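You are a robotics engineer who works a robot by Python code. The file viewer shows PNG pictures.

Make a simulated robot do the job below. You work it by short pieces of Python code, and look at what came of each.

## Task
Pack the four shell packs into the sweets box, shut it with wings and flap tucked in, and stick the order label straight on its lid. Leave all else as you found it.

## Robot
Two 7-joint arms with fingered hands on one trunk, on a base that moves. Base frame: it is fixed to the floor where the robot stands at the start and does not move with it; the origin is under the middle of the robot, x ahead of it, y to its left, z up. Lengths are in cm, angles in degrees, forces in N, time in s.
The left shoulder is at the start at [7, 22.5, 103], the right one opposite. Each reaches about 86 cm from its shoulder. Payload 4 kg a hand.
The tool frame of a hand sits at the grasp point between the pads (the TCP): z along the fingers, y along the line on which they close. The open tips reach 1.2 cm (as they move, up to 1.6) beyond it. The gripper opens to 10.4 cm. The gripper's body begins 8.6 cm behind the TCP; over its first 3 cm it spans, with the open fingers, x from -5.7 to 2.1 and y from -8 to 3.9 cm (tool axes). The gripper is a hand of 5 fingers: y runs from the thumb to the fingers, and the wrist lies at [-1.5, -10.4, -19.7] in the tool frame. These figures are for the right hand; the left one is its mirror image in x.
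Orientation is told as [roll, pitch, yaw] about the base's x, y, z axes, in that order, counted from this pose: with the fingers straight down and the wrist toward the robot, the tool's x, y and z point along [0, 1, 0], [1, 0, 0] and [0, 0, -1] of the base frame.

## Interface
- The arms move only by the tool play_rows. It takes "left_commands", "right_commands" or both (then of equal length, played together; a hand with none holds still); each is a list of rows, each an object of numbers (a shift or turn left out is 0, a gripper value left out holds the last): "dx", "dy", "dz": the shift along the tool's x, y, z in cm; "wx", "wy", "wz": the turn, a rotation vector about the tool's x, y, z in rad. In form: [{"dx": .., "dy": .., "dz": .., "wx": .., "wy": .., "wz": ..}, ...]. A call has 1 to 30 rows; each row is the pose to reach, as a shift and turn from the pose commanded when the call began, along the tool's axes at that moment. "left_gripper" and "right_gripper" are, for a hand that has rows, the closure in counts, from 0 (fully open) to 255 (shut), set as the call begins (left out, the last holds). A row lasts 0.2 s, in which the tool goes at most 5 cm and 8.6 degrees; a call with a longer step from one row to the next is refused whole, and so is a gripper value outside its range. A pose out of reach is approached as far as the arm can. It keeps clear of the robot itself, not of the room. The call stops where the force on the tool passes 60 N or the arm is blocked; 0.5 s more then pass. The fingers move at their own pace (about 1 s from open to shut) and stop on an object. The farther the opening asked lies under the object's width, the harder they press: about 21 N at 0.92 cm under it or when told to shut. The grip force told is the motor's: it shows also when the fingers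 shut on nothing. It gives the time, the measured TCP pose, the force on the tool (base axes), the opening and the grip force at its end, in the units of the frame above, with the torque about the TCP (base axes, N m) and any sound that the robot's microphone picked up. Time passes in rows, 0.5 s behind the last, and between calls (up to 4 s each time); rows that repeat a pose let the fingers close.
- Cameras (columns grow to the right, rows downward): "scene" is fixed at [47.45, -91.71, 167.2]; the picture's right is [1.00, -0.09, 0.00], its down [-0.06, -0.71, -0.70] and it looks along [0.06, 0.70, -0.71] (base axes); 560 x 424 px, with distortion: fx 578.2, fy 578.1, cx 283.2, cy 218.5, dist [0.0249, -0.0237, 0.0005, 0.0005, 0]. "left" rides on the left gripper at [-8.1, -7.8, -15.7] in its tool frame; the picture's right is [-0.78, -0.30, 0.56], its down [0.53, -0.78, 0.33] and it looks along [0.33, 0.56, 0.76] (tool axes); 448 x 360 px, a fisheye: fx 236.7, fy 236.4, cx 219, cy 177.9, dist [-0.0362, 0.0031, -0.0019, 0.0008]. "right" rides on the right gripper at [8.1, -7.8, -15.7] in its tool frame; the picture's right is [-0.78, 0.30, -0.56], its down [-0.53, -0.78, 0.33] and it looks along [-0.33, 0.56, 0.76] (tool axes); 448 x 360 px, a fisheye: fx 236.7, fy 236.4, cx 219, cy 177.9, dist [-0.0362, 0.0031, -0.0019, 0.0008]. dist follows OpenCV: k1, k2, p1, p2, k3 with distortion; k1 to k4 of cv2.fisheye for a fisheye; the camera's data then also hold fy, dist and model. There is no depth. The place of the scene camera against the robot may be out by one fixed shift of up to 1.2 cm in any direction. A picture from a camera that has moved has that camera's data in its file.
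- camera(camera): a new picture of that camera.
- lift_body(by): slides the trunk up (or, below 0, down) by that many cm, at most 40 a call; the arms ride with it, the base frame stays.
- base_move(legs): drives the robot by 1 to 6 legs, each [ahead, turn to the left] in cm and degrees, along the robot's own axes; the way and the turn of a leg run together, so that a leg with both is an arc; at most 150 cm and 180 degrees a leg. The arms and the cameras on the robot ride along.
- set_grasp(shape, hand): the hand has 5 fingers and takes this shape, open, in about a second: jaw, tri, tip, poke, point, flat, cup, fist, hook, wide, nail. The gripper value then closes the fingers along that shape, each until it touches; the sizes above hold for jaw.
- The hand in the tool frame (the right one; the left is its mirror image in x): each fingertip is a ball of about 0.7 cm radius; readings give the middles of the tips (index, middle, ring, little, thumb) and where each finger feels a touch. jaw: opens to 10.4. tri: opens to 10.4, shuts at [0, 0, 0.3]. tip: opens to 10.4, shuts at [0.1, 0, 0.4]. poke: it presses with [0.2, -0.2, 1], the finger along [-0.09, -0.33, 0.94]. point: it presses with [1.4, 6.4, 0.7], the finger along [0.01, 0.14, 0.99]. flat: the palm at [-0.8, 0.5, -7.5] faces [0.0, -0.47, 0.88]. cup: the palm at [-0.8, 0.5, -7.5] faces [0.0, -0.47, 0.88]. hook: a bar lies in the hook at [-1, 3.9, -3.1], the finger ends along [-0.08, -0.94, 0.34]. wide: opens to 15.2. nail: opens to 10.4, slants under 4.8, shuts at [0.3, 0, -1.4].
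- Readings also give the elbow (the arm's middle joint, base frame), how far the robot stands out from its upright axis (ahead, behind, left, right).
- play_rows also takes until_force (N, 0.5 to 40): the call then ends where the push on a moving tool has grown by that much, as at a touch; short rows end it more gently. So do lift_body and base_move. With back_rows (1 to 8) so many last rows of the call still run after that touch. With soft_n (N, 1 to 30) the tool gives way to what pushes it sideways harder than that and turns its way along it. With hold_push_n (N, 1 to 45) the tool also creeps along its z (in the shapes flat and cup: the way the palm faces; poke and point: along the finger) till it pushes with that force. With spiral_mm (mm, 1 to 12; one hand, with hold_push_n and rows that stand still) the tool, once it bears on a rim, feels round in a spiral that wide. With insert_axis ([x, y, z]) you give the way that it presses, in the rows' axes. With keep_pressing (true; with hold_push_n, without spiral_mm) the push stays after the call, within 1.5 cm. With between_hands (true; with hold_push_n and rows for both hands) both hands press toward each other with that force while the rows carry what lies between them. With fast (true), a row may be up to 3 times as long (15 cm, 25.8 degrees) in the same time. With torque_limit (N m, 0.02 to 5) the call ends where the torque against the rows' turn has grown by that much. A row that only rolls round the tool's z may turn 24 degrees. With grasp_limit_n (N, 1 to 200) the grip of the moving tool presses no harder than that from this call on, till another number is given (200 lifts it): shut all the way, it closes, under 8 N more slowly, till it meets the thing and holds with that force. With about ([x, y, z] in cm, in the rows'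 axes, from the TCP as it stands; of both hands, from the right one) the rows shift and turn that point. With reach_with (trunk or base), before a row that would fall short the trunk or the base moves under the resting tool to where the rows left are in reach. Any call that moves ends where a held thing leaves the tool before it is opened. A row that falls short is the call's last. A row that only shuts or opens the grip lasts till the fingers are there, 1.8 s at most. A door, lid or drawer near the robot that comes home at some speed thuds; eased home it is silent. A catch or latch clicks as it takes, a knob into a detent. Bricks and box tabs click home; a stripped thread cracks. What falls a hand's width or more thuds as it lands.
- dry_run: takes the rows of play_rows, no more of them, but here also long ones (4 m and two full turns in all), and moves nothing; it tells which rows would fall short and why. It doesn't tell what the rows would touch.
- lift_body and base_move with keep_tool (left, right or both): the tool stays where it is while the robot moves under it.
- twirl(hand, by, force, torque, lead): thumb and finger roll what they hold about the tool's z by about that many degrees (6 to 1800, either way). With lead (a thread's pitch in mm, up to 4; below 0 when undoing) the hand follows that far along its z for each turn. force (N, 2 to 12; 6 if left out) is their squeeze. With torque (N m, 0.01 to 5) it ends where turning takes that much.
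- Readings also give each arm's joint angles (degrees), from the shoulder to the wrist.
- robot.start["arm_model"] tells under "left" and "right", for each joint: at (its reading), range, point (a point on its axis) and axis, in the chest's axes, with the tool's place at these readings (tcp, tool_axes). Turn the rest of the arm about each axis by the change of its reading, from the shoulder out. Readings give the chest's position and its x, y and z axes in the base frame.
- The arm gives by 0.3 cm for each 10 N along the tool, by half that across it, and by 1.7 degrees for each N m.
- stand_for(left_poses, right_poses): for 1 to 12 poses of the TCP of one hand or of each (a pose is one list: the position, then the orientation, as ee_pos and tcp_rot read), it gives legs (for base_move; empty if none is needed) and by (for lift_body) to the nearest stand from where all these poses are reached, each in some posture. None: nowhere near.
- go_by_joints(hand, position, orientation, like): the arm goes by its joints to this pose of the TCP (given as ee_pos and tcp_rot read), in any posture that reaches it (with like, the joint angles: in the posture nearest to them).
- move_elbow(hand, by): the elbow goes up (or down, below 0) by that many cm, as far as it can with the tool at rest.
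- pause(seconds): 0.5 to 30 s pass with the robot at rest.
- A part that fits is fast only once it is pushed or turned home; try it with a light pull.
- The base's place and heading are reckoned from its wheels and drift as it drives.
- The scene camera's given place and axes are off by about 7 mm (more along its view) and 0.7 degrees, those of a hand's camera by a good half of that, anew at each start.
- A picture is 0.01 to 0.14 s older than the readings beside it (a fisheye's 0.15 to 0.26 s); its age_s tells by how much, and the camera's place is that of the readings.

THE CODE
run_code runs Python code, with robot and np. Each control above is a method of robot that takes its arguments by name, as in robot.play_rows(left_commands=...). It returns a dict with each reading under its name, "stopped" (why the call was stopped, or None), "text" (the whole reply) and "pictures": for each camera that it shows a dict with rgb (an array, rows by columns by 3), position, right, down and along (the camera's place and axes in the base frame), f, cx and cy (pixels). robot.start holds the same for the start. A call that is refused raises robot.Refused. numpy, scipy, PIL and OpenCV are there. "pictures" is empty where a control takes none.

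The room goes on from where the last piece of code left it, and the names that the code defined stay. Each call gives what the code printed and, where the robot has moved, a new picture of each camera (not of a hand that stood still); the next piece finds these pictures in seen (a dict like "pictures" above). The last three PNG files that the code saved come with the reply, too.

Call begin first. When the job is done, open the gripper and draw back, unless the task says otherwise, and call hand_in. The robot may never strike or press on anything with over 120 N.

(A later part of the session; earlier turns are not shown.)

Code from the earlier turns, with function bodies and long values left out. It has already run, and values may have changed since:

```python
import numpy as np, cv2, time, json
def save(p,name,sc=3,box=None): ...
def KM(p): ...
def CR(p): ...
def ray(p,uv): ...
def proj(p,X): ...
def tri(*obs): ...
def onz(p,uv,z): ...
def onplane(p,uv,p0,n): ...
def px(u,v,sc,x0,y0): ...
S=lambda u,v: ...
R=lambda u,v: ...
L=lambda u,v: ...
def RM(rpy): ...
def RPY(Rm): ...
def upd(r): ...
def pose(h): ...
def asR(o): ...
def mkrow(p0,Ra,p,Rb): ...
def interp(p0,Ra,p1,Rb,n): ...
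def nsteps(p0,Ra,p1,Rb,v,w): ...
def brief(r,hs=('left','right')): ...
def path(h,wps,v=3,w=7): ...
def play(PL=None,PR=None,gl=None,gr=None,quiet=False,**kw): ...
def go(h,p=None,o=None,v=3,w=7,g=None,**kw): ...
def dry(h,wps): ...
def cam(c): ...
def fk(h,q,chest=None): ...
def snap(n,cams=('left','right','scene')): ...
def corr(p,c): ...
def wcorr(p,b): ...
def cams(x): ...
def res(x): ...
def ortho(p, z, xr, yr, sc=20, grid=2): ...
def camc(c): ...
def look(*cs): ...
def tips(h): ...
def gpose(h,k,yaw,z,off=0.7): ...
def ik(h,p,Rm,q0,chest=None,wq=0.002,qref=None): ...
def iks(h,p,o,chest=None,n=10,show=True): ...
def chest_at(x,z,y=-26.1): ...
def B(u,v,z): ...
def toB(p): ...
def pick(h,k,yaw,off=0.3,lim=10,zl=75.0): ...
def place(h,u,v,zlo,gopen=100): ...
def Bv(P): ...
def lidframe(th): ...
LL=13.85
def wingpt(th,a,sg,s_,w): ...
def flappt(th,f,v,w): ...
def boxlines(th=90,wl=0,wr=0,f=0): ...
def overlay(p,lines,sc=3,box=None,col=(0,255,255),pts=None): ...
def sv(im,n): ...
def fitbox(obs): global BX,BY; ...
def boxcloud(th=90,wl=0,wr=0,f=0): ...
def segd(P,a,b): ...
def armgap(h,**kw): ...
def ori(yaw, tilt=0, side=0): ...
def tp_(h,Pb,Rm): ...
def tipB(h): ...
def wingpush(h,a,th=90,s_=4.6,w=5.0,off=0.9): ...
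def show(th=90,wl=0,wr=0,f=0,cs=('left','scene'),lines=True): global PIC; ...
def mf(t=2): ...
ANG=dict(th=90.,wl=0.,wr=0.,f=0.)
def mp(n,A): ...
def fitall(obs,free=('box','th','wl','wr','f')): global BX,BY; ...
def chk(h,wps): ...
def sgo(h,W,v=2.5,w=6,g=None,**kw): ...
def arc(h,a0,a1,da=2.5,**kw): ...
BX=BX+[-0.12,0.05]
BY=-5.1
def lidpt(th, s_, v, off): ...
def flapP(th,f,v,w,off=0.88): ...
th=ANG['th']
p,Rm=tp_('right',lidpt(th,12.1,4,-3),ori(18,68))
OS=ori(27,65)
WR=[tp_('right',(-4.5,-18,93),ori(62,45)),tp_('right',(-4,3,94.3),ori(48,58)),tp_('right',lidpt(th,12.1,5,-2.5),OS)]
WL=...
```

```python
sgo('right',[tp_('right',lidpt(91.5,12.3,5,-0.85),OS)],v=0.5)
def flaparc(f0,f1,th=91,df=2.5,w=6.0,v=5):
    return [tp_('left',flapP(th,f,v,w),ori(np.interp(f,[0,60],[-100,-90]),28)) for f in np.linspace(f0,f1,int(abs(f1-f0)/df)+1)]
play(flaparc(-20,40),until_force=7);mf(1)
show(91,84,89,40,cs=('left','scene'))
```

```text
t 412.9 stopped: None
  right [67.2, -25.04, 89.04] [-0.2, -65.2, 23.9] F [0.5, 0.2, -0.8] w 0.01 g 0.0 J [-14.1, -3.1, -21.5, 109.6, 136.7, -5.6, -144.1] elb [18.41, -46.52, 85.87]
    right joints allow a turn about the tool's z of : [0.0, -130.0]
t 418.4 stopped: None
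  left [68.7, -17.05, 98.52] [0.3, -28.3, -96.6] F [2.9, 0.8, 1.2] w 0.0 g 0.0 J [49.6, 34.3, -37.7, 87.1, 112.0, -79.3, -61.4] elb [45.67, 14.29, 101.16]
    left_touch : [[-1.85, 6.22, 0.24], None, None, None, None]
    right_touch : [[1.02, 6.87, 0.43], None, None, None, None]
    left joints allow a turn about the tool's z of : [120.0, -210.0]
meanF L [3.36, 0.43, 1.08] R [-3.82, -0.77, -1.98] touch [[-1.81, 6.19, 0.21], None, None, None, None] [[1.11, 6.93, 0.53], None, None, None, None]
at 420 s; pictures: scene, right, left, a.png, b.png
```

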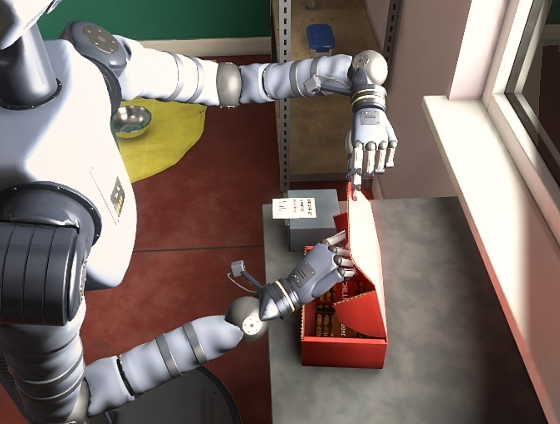

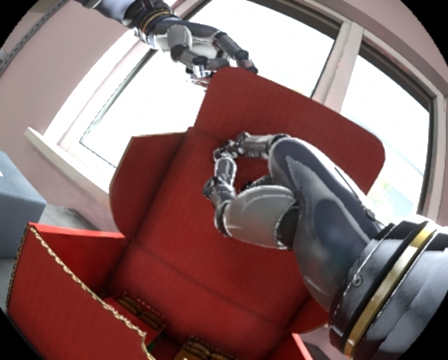

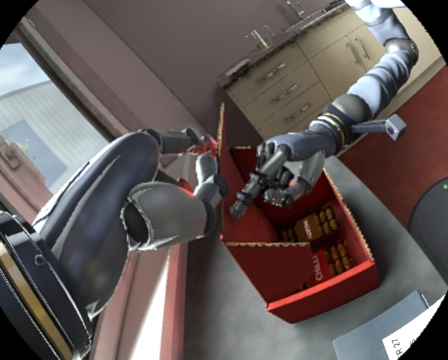

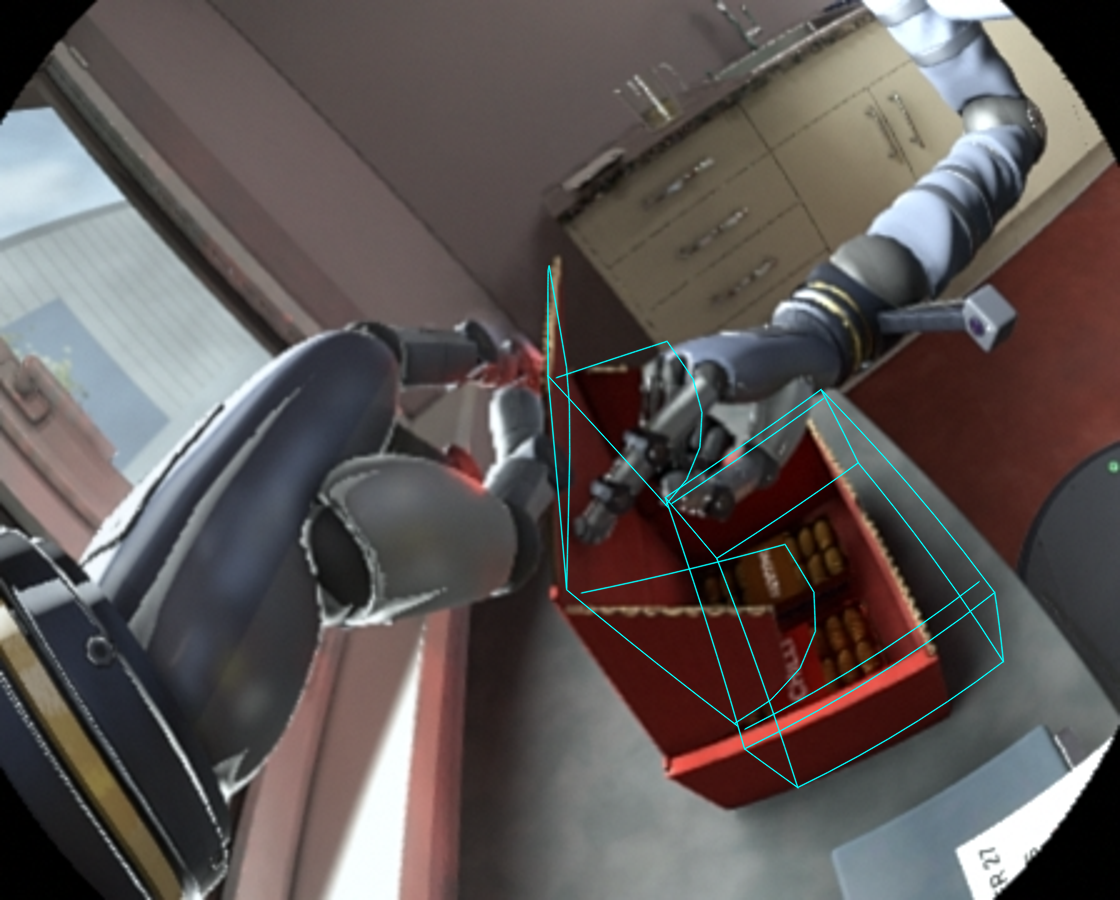

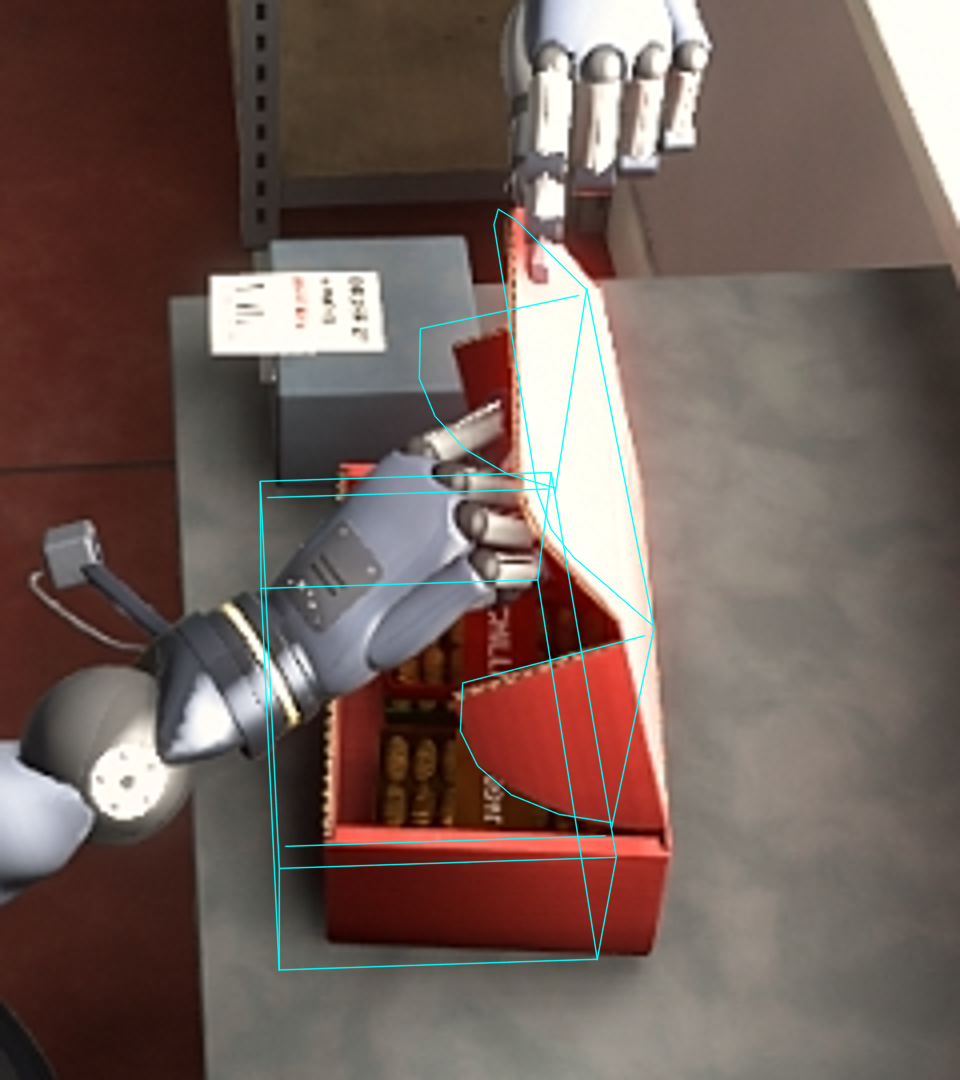

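```python
ANG['f']=25;ANG['th']=80
fitall({'scene':dict(FLt=(338,465),FRt=(327,841),BRt=(671,855),FRb=(327,940),BRb=(652,954),wL=(455,345),wR=(456,692),lR=(626,630)),'left':dict(wL=(774,610),FLt=(940,662),FRt=(806,418),BLt=(667,773),lL=(556,594))})
# flap angle from the pushing fingertip
t=tipB('left')
def solvef(t,th):
    o,es,en=lidframe(th);d=t-(o+es*LL);a,b=d@es,d@en;r=np.hypot(a,b)
    return np.degrees(np.arctan2(b,a)+np.arcsin(0.85/r)),np.sqrt(r*r-.72)
print(t,solvef(t,ANG['th']),tipB('right'))
ANG['f']=solvef(t,ANG['th'])[0]
show(**ANG,cs=('left','scene'))
```

```text
box [ 65.13 -27.08  -8.45] {'th': np.float64(77.0), 'wl': np.float64(83.1), 'wr': np.float64(92.0), 'f': np.float64(25.0)} res [ 1.2 -0.5  0.6  0.7 -1.   0.9 -0.2  0.6 -1.6  0.8 -0.5  0.7 -0.3 -0.  -0.3  0.6 -0.7  0.4 -2.1 -1.6 -1.2 -2.1  2.3  1.3  1.   3.7]
[  0.89   4.68 101.58] (np.float64(23.475661444784578), np.float64(6.5069263816473635)) [ 3.38  4.85 94.8 ]
at 420 s; pictures: scene, left, a.png, b.png
```

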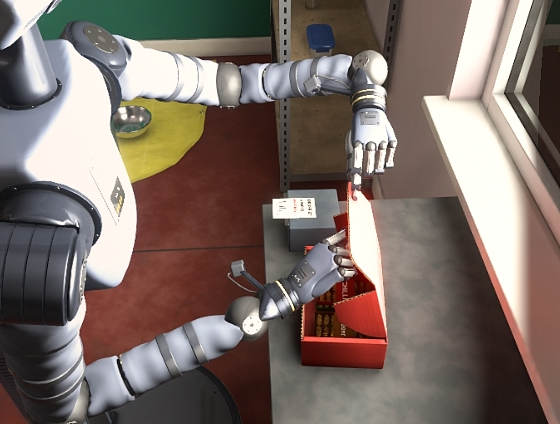

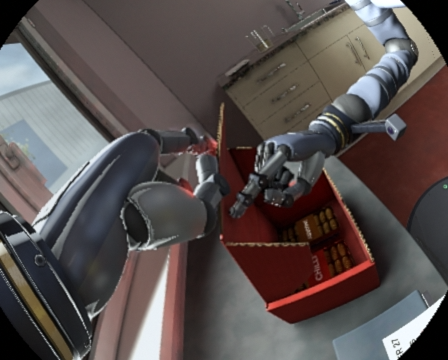

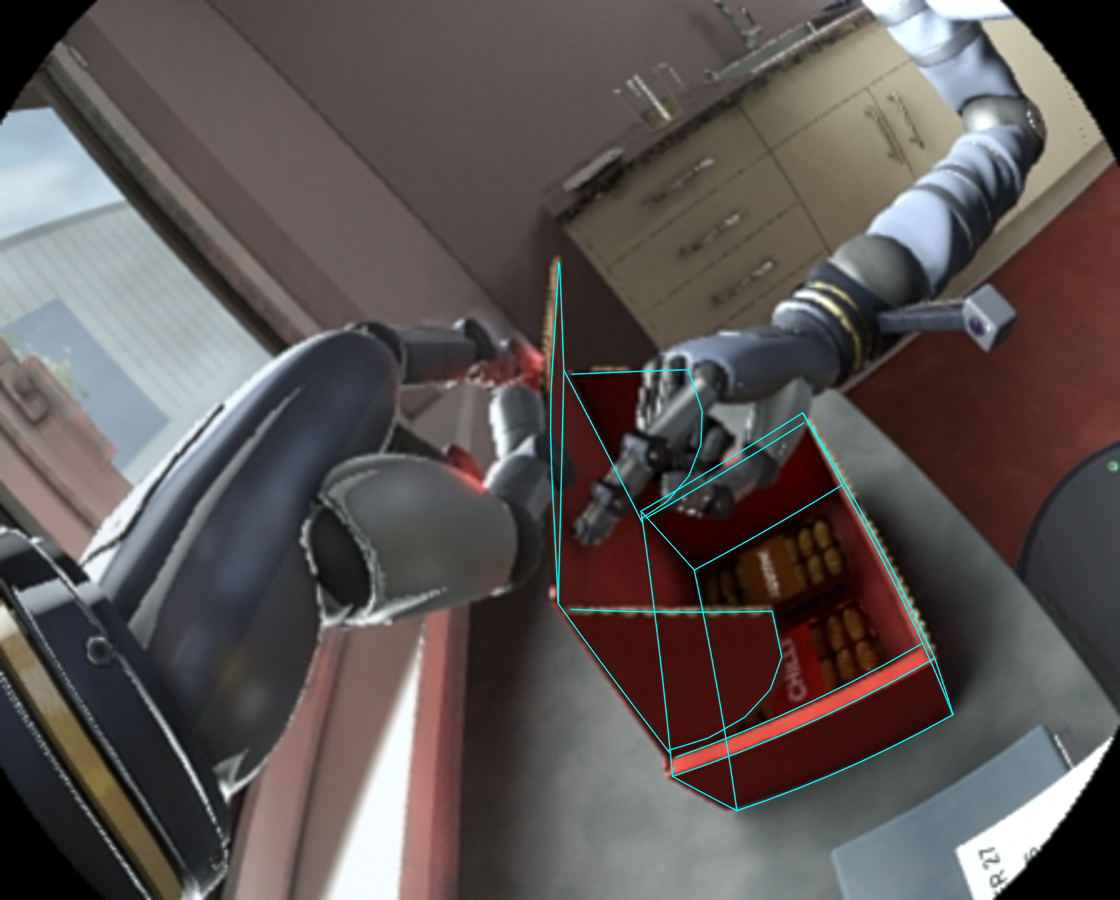

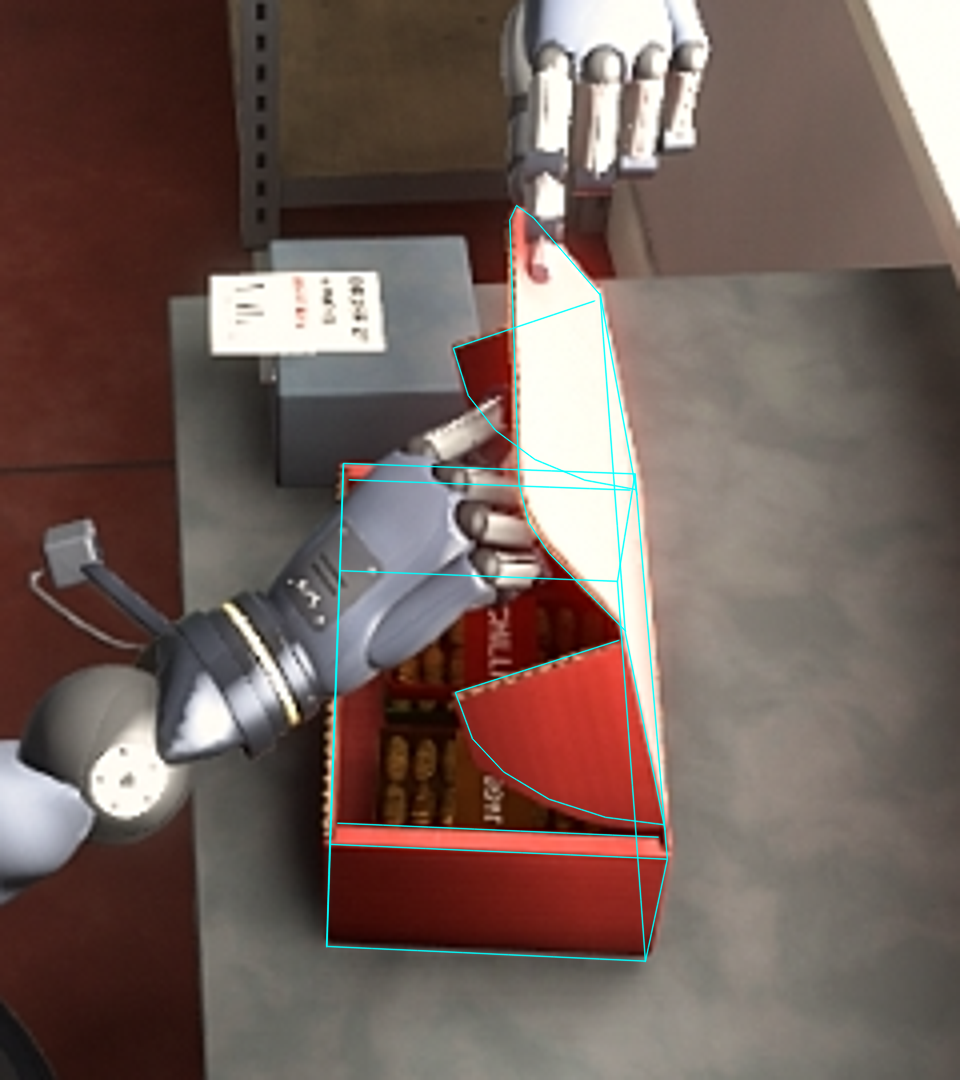

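```python
RL=pose('left')[1]
def seq(states,v=4.7,Rs=None):
    return [tp_('left',flapP(th,f,v,w),RL if Rs is None else Rs[i]) for i,(th,f,w) in enumerate(states)]
def lin(a,b,n): return [tuple(x) for x in np.linspace(a,b,n+1)[1:]]
play(seq(lin((77,25,6.5),(77,55,5.8),12)),until_force=5);mf(1)
show(77,83,92,55,cs=('left','scene'))
```

```text
t 423.3 stopped: None
  left [66.93, -17.01, 95.98] [-0.1, -28.6, -96.8] F [2.3, -0.4, 2.3] w 0.0 g 0.0 J [44.9, 35.9, -37.1, 90.3, 111.8, -77.7, -63.1] elb [43.9, 15.1, 99.86]
    left_touch : [[-1.69, 6.08, 0.28], None, None, None, None]
    right_touch : [[1.08, 7.1, 0.45], None, None, None, None]
    left joints allow a turn about the tool's z of : [120.0, -210.0]
meanF L [2.17, -0.8, 3.06] R [-2.93, 0.63, -1.5] touch [[-1.74, 6.0, 0.48], None, None, None, None] [[1.04, 7.09, 0.36], None, None, None, None]
at 425 s; pictures: scene, left, a.png, b.png
```

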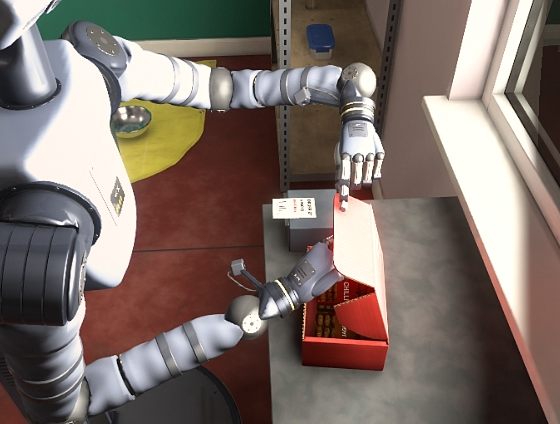

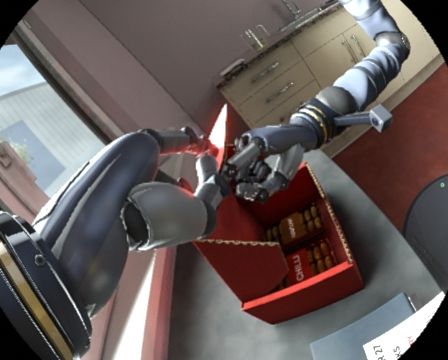

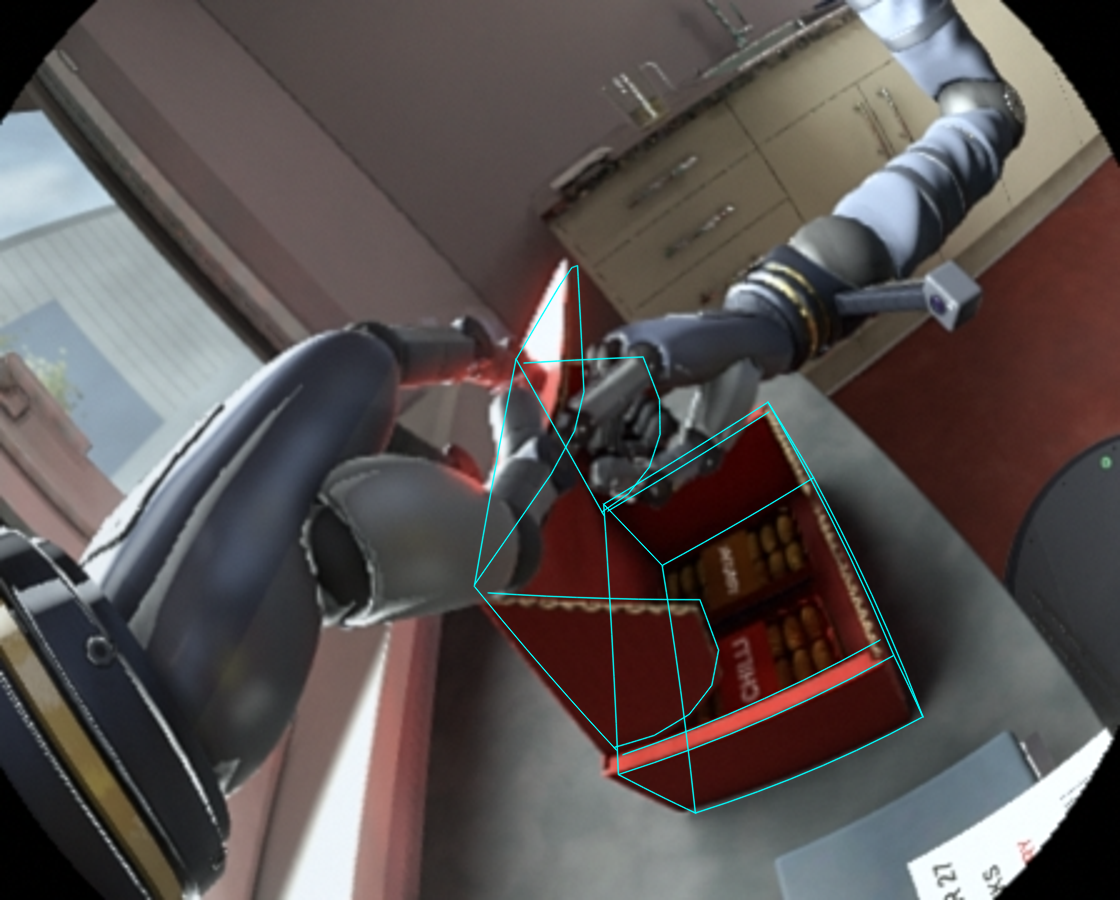

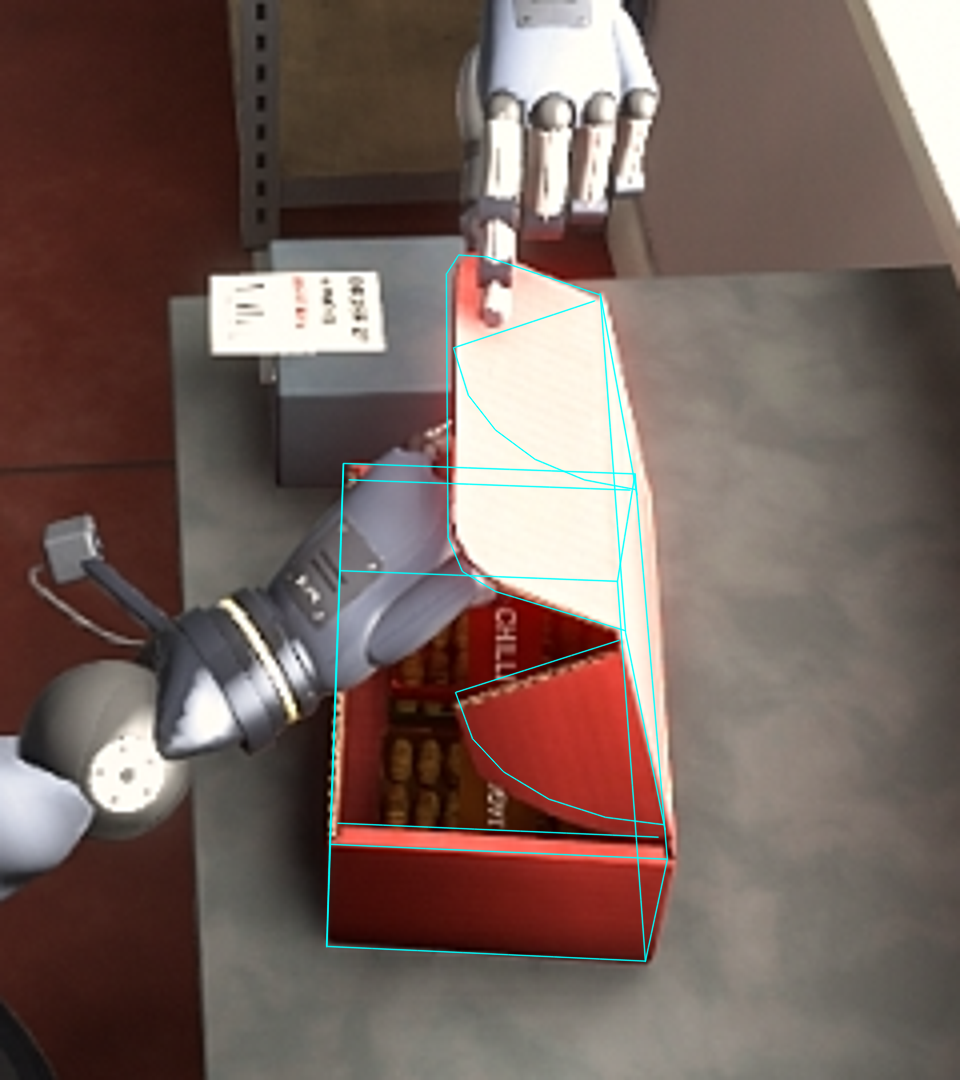

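```python
BX=BX+[0.2,0]
RR=pose('right')[1];t=tipB('right');print(t,lidpt(76.5,13,t[1],-0.85))
n=12
PLs=seq(lin((76.5,55,5.8),(76.5,88,5.2),n))
PRs=[tp_('right',lidpt(76.5,s_,t[1],-0.85),RR) for s_ in np.linspace(13,10.0,n+1)[1:]]
play(PLs,PRs,until_force=6);mf(1)
show(77,83,92,85,cs=('left','right','scene'))
```

```text
[ 3.16  4.93 94.85] [ 3.34  4.93 94.79]
t 427.6 stopped: None
  left [66.68, -16.83, 92.75] [0.0, -28.5, -97.1] F [-1.8, -0.5, 3.2] w 0.0 g 0.1 J [42.2, 36.0, -38.6, 88.6, 111.5, -76.5, -67.7] elb [43.09, 15.06, 99.05]
  right [68.11, -25.14, 86.2] [0.0, -64.8, 23.4] F [0.5, 0.1, -0.5] w 9.61 g 0.1 J [-13.2, -4.3, -19.6, 103.7, 146.8, -10.2, -154.6] elb [19.01, -45.6, 85.89]
    left_touch : [[-1.29, 6.04, 0.5], None, None, None, None]
    left joints allow a turn about the tool's z of : [120.0, -210.0]
    right joints allow a turn about the tool's z of : [0.0, -130.0]
meanF L [-1.58, -0.83, 3.15] R [0.07, 0.25, 0.15] touch [[-1.22, 6.05, 0.35], None, None, None, None] None
at 429 s; pictures: scene, right, left, a.png, b.png, c.png
```

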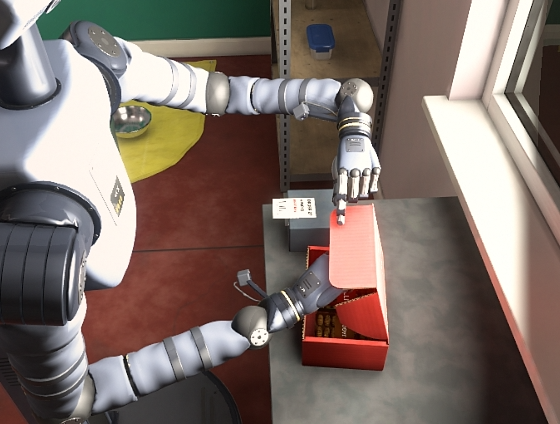

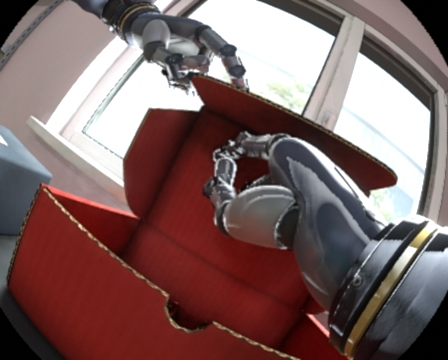

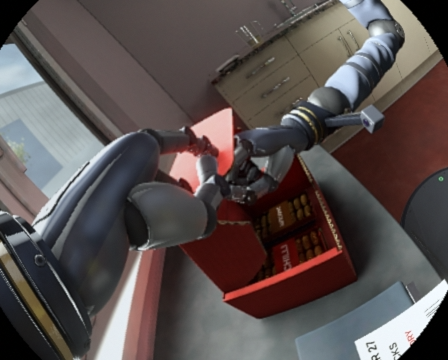

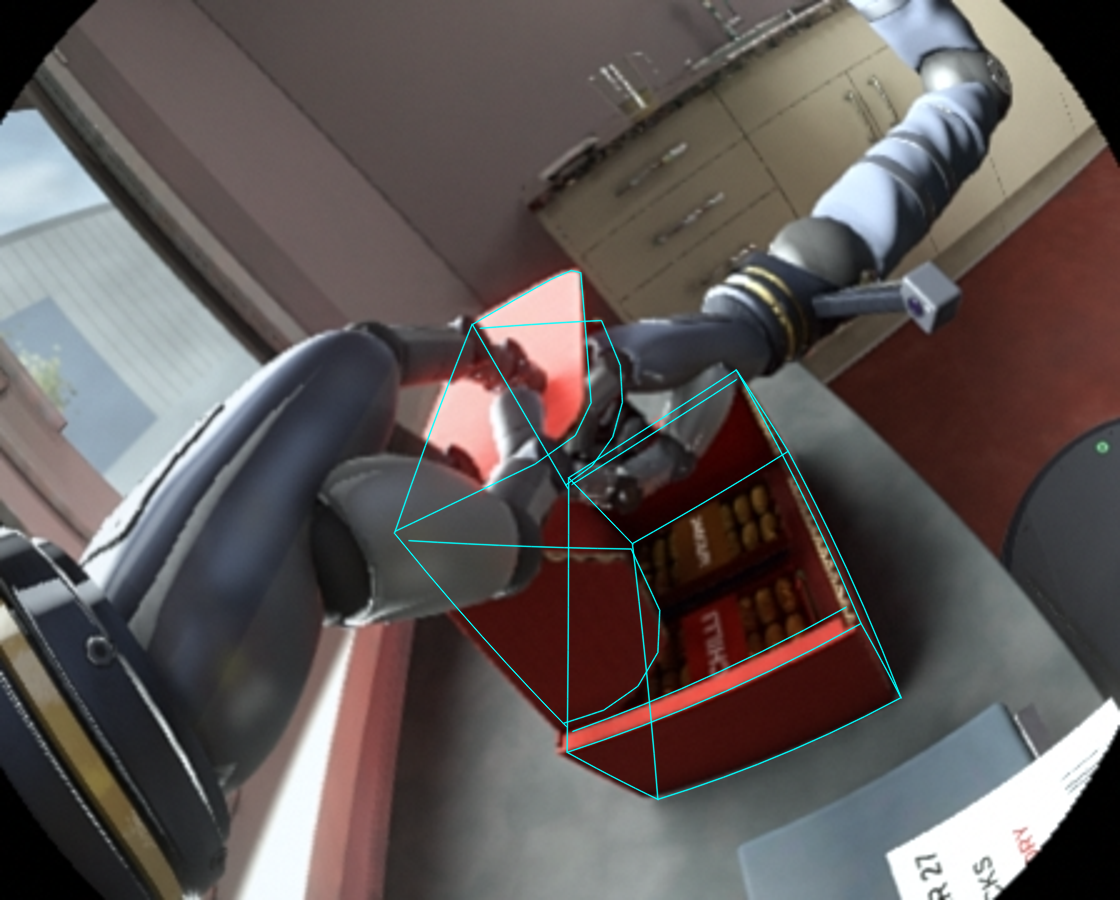

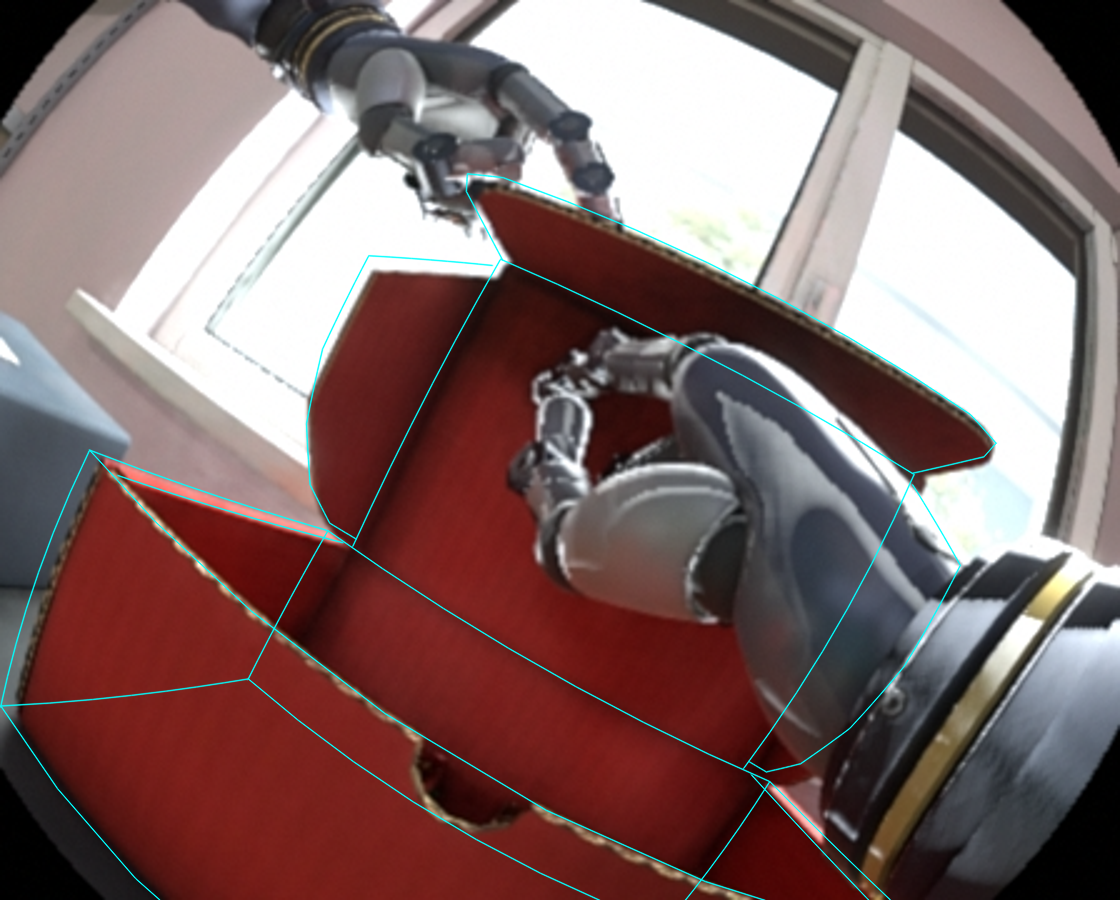

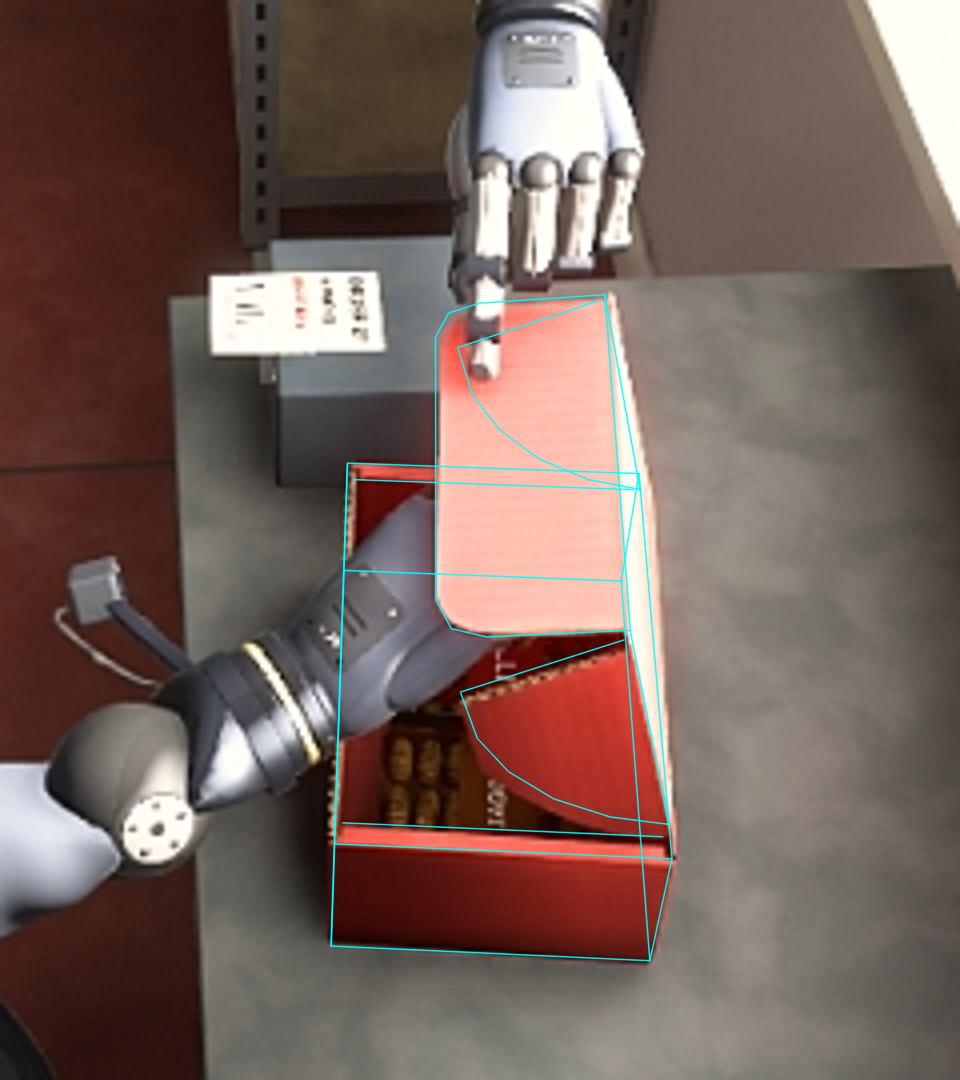

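```python
sgo('right',[tp_('right',(-0.5,3,91.6),RR),tp_('right',(-7,2,92),ori(50,58)),tp_('right',(-8,-18,92),ori(66,45)),tp_('right',(-2,-24,88),ori(85,28))],v=1.5)
play(seq(lin((76.5,88,5.2),(80,60,5.6),8)+lin((80,60,5.6),(82,35,5.8),5)));mf(1)
show(84,83,88,58,cs=('left','right','scene'))
```

```text
t 436.6 stopped: None
  right [60.1, -56.5, 85.02] [0.2, -27.7, 76.7] F [-0.2, -0.5, -0.4] w 9.61 g 0.0 J [0.4, 66.6, -14.9, 94.4, 132.3, -63.1, -90.2] elb [27.41, -78.94, 104.78]
    left_touch : [[-1.26, 5.98, 0.55], None, None, None, None]
    right joints allow a turn about the tool's z of : [50.0, -120.0]
t 439.6 stopped: None
  left [69.99, -17.6, 97.79] [0.0, -28.1, -96.9] F [-0.3, -0.3, 0.5] w 9.61 g 0.0 J [50.9, 32.0, -38.6, 82.7, 111.3, -80.2, -63.6] elb [46.71, 12.83, 101.07]
    left joints allow a turn about the tool's z of : [120.0, -210.0]
meanF L [-0.24, 0.13, -0.01] R [0.21, 0.12, -0.12] touch None None
at 441 s; pictures: scene, right, left, a.png, b.png, c.png
```

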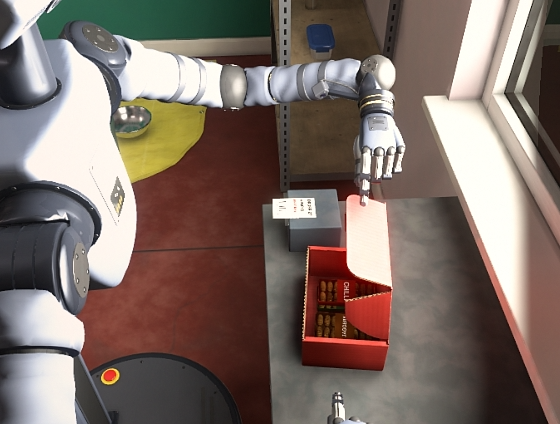

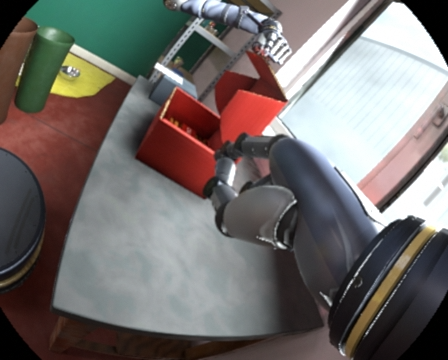

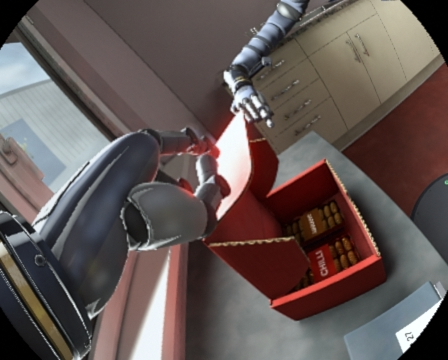

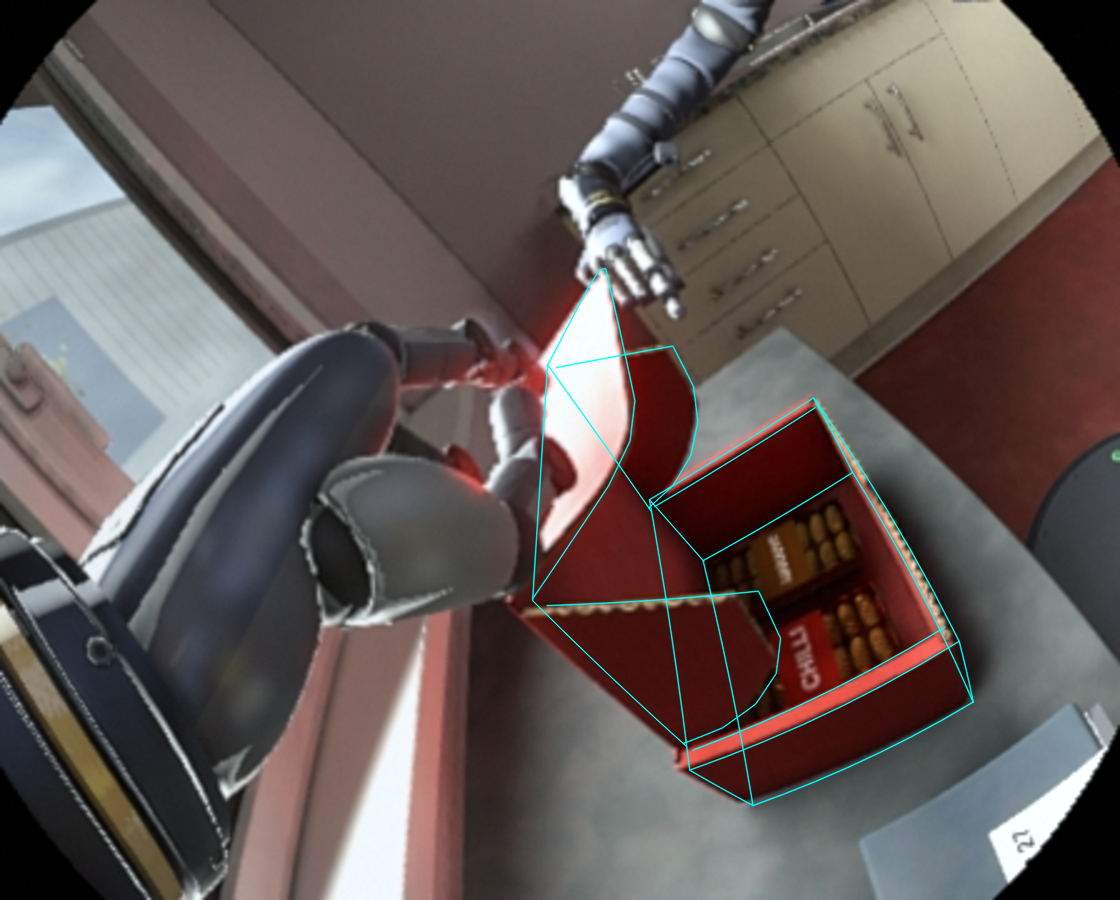

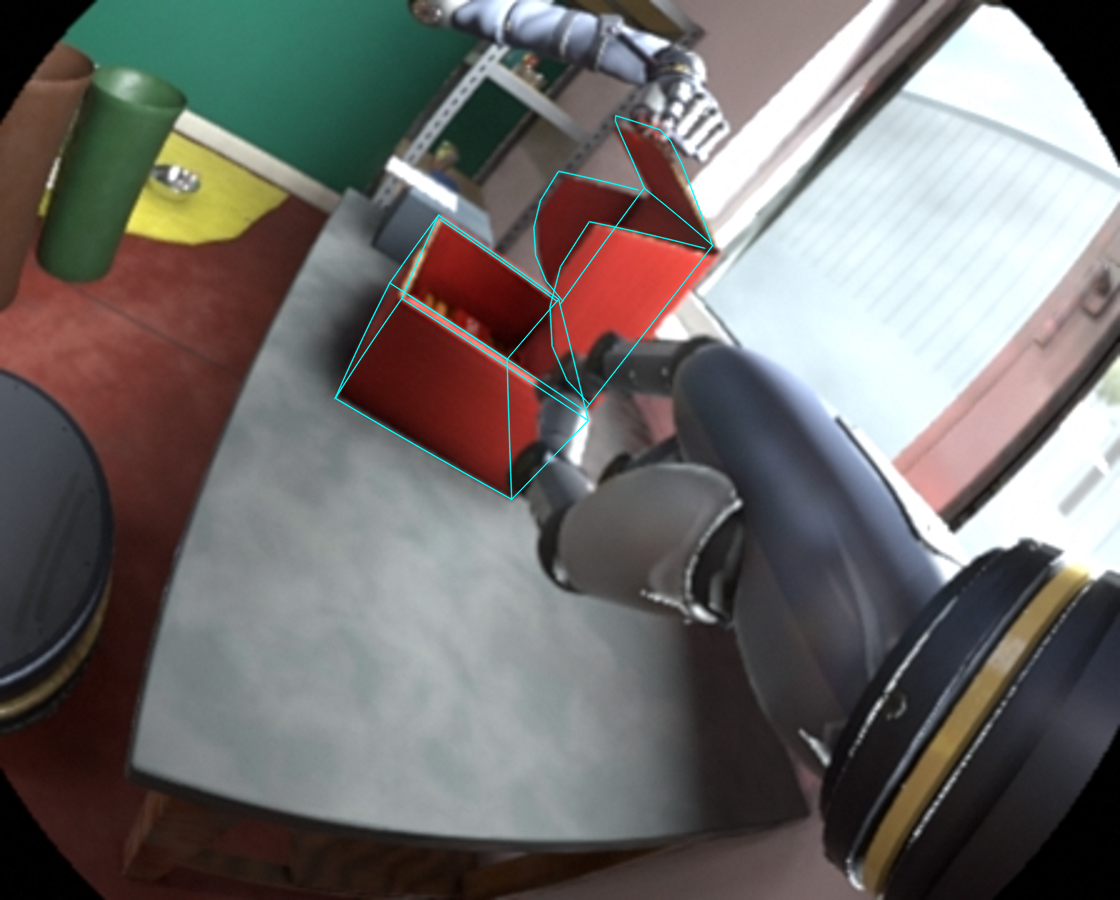

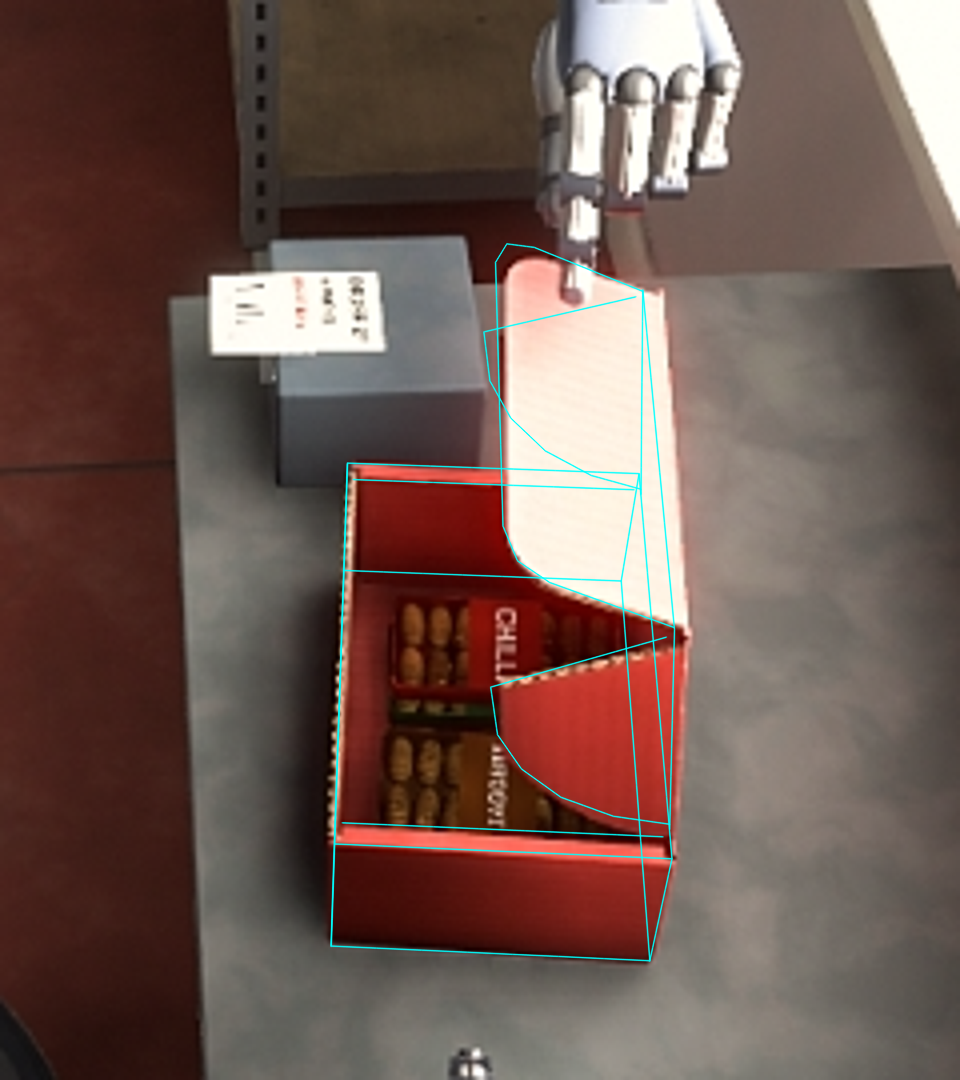

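```python
ANG.update(th=86.,f=62.,wl=83.,wr=88.)
p,Rm=pose('left');sgo('left',[(p+[-2,3,4],Rm)])
r=upd(robot.lift_body(by=-5,keep_tool='both'));brief(r)
OB=ori(100-BY,28)
WR=[tp_('right',(8,-22,84),ori(100,28)),tp_('right',(11,-14,81),OB),tp_('right',(10,3.5,80.7),OB)]
sgo('right',WR);armgap('right',**ANG)
show(**ANG,cs=('right','scene'))
```

```text
t 442.2 stopped: None
  left [68.13, -14.64, 101.87] [0.0, -28.0, -96.7] F [0.2, 0.8, -0.5] w 9.61 g 0.1 J [51.5, 37.1, -35.1, 88.6, 114.6, -82.8, -58.9] elb [45.76, 15.64, 102.22]
    left joints allow a turn about the tool's z of : [120.0, -210.0]
t 443.7 stopped: None
  left [68.17, -14.66, 101.92] [0.0, -28.0, -96.7] F [-0.2, 0.7, -0.1] w 9.61 g 0.0 J [57.5, 37.4, -35.3, 88.9, 117.0, -84.1, -53.7] elb [47.14, 15.8, 99.78]
  right [60.07, -56.49, 84.97] [0.1, -27.7, 76.7] F [-1.2, -0.5, 0.8] w 9.61 g 0.1 J [-1.1, 72.3, -10.9, 99.6, 136.1, -62.1, -85.9] elb [27.33, -80.07, 102.73]
t 447.7 stopped: None
  right [78.33, -30.07, 77.94] [-0.4, -28.1, 99.9] F [0.6, -0.4, 0.5] w 9.61 g 0.1 J [56.6, 11.4, -41.5, 33.8, 105.5, -84.0, -96.5] elb [52.76, -53.48, 96.18]
    right joints allow a turn about the tool's z of : [220.0, -10.0]
   forearm axis to box 12.6, camera 8.2, elbow z 96.2
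at 448 s; pictures: scene, right, left, a.png, b.png
```

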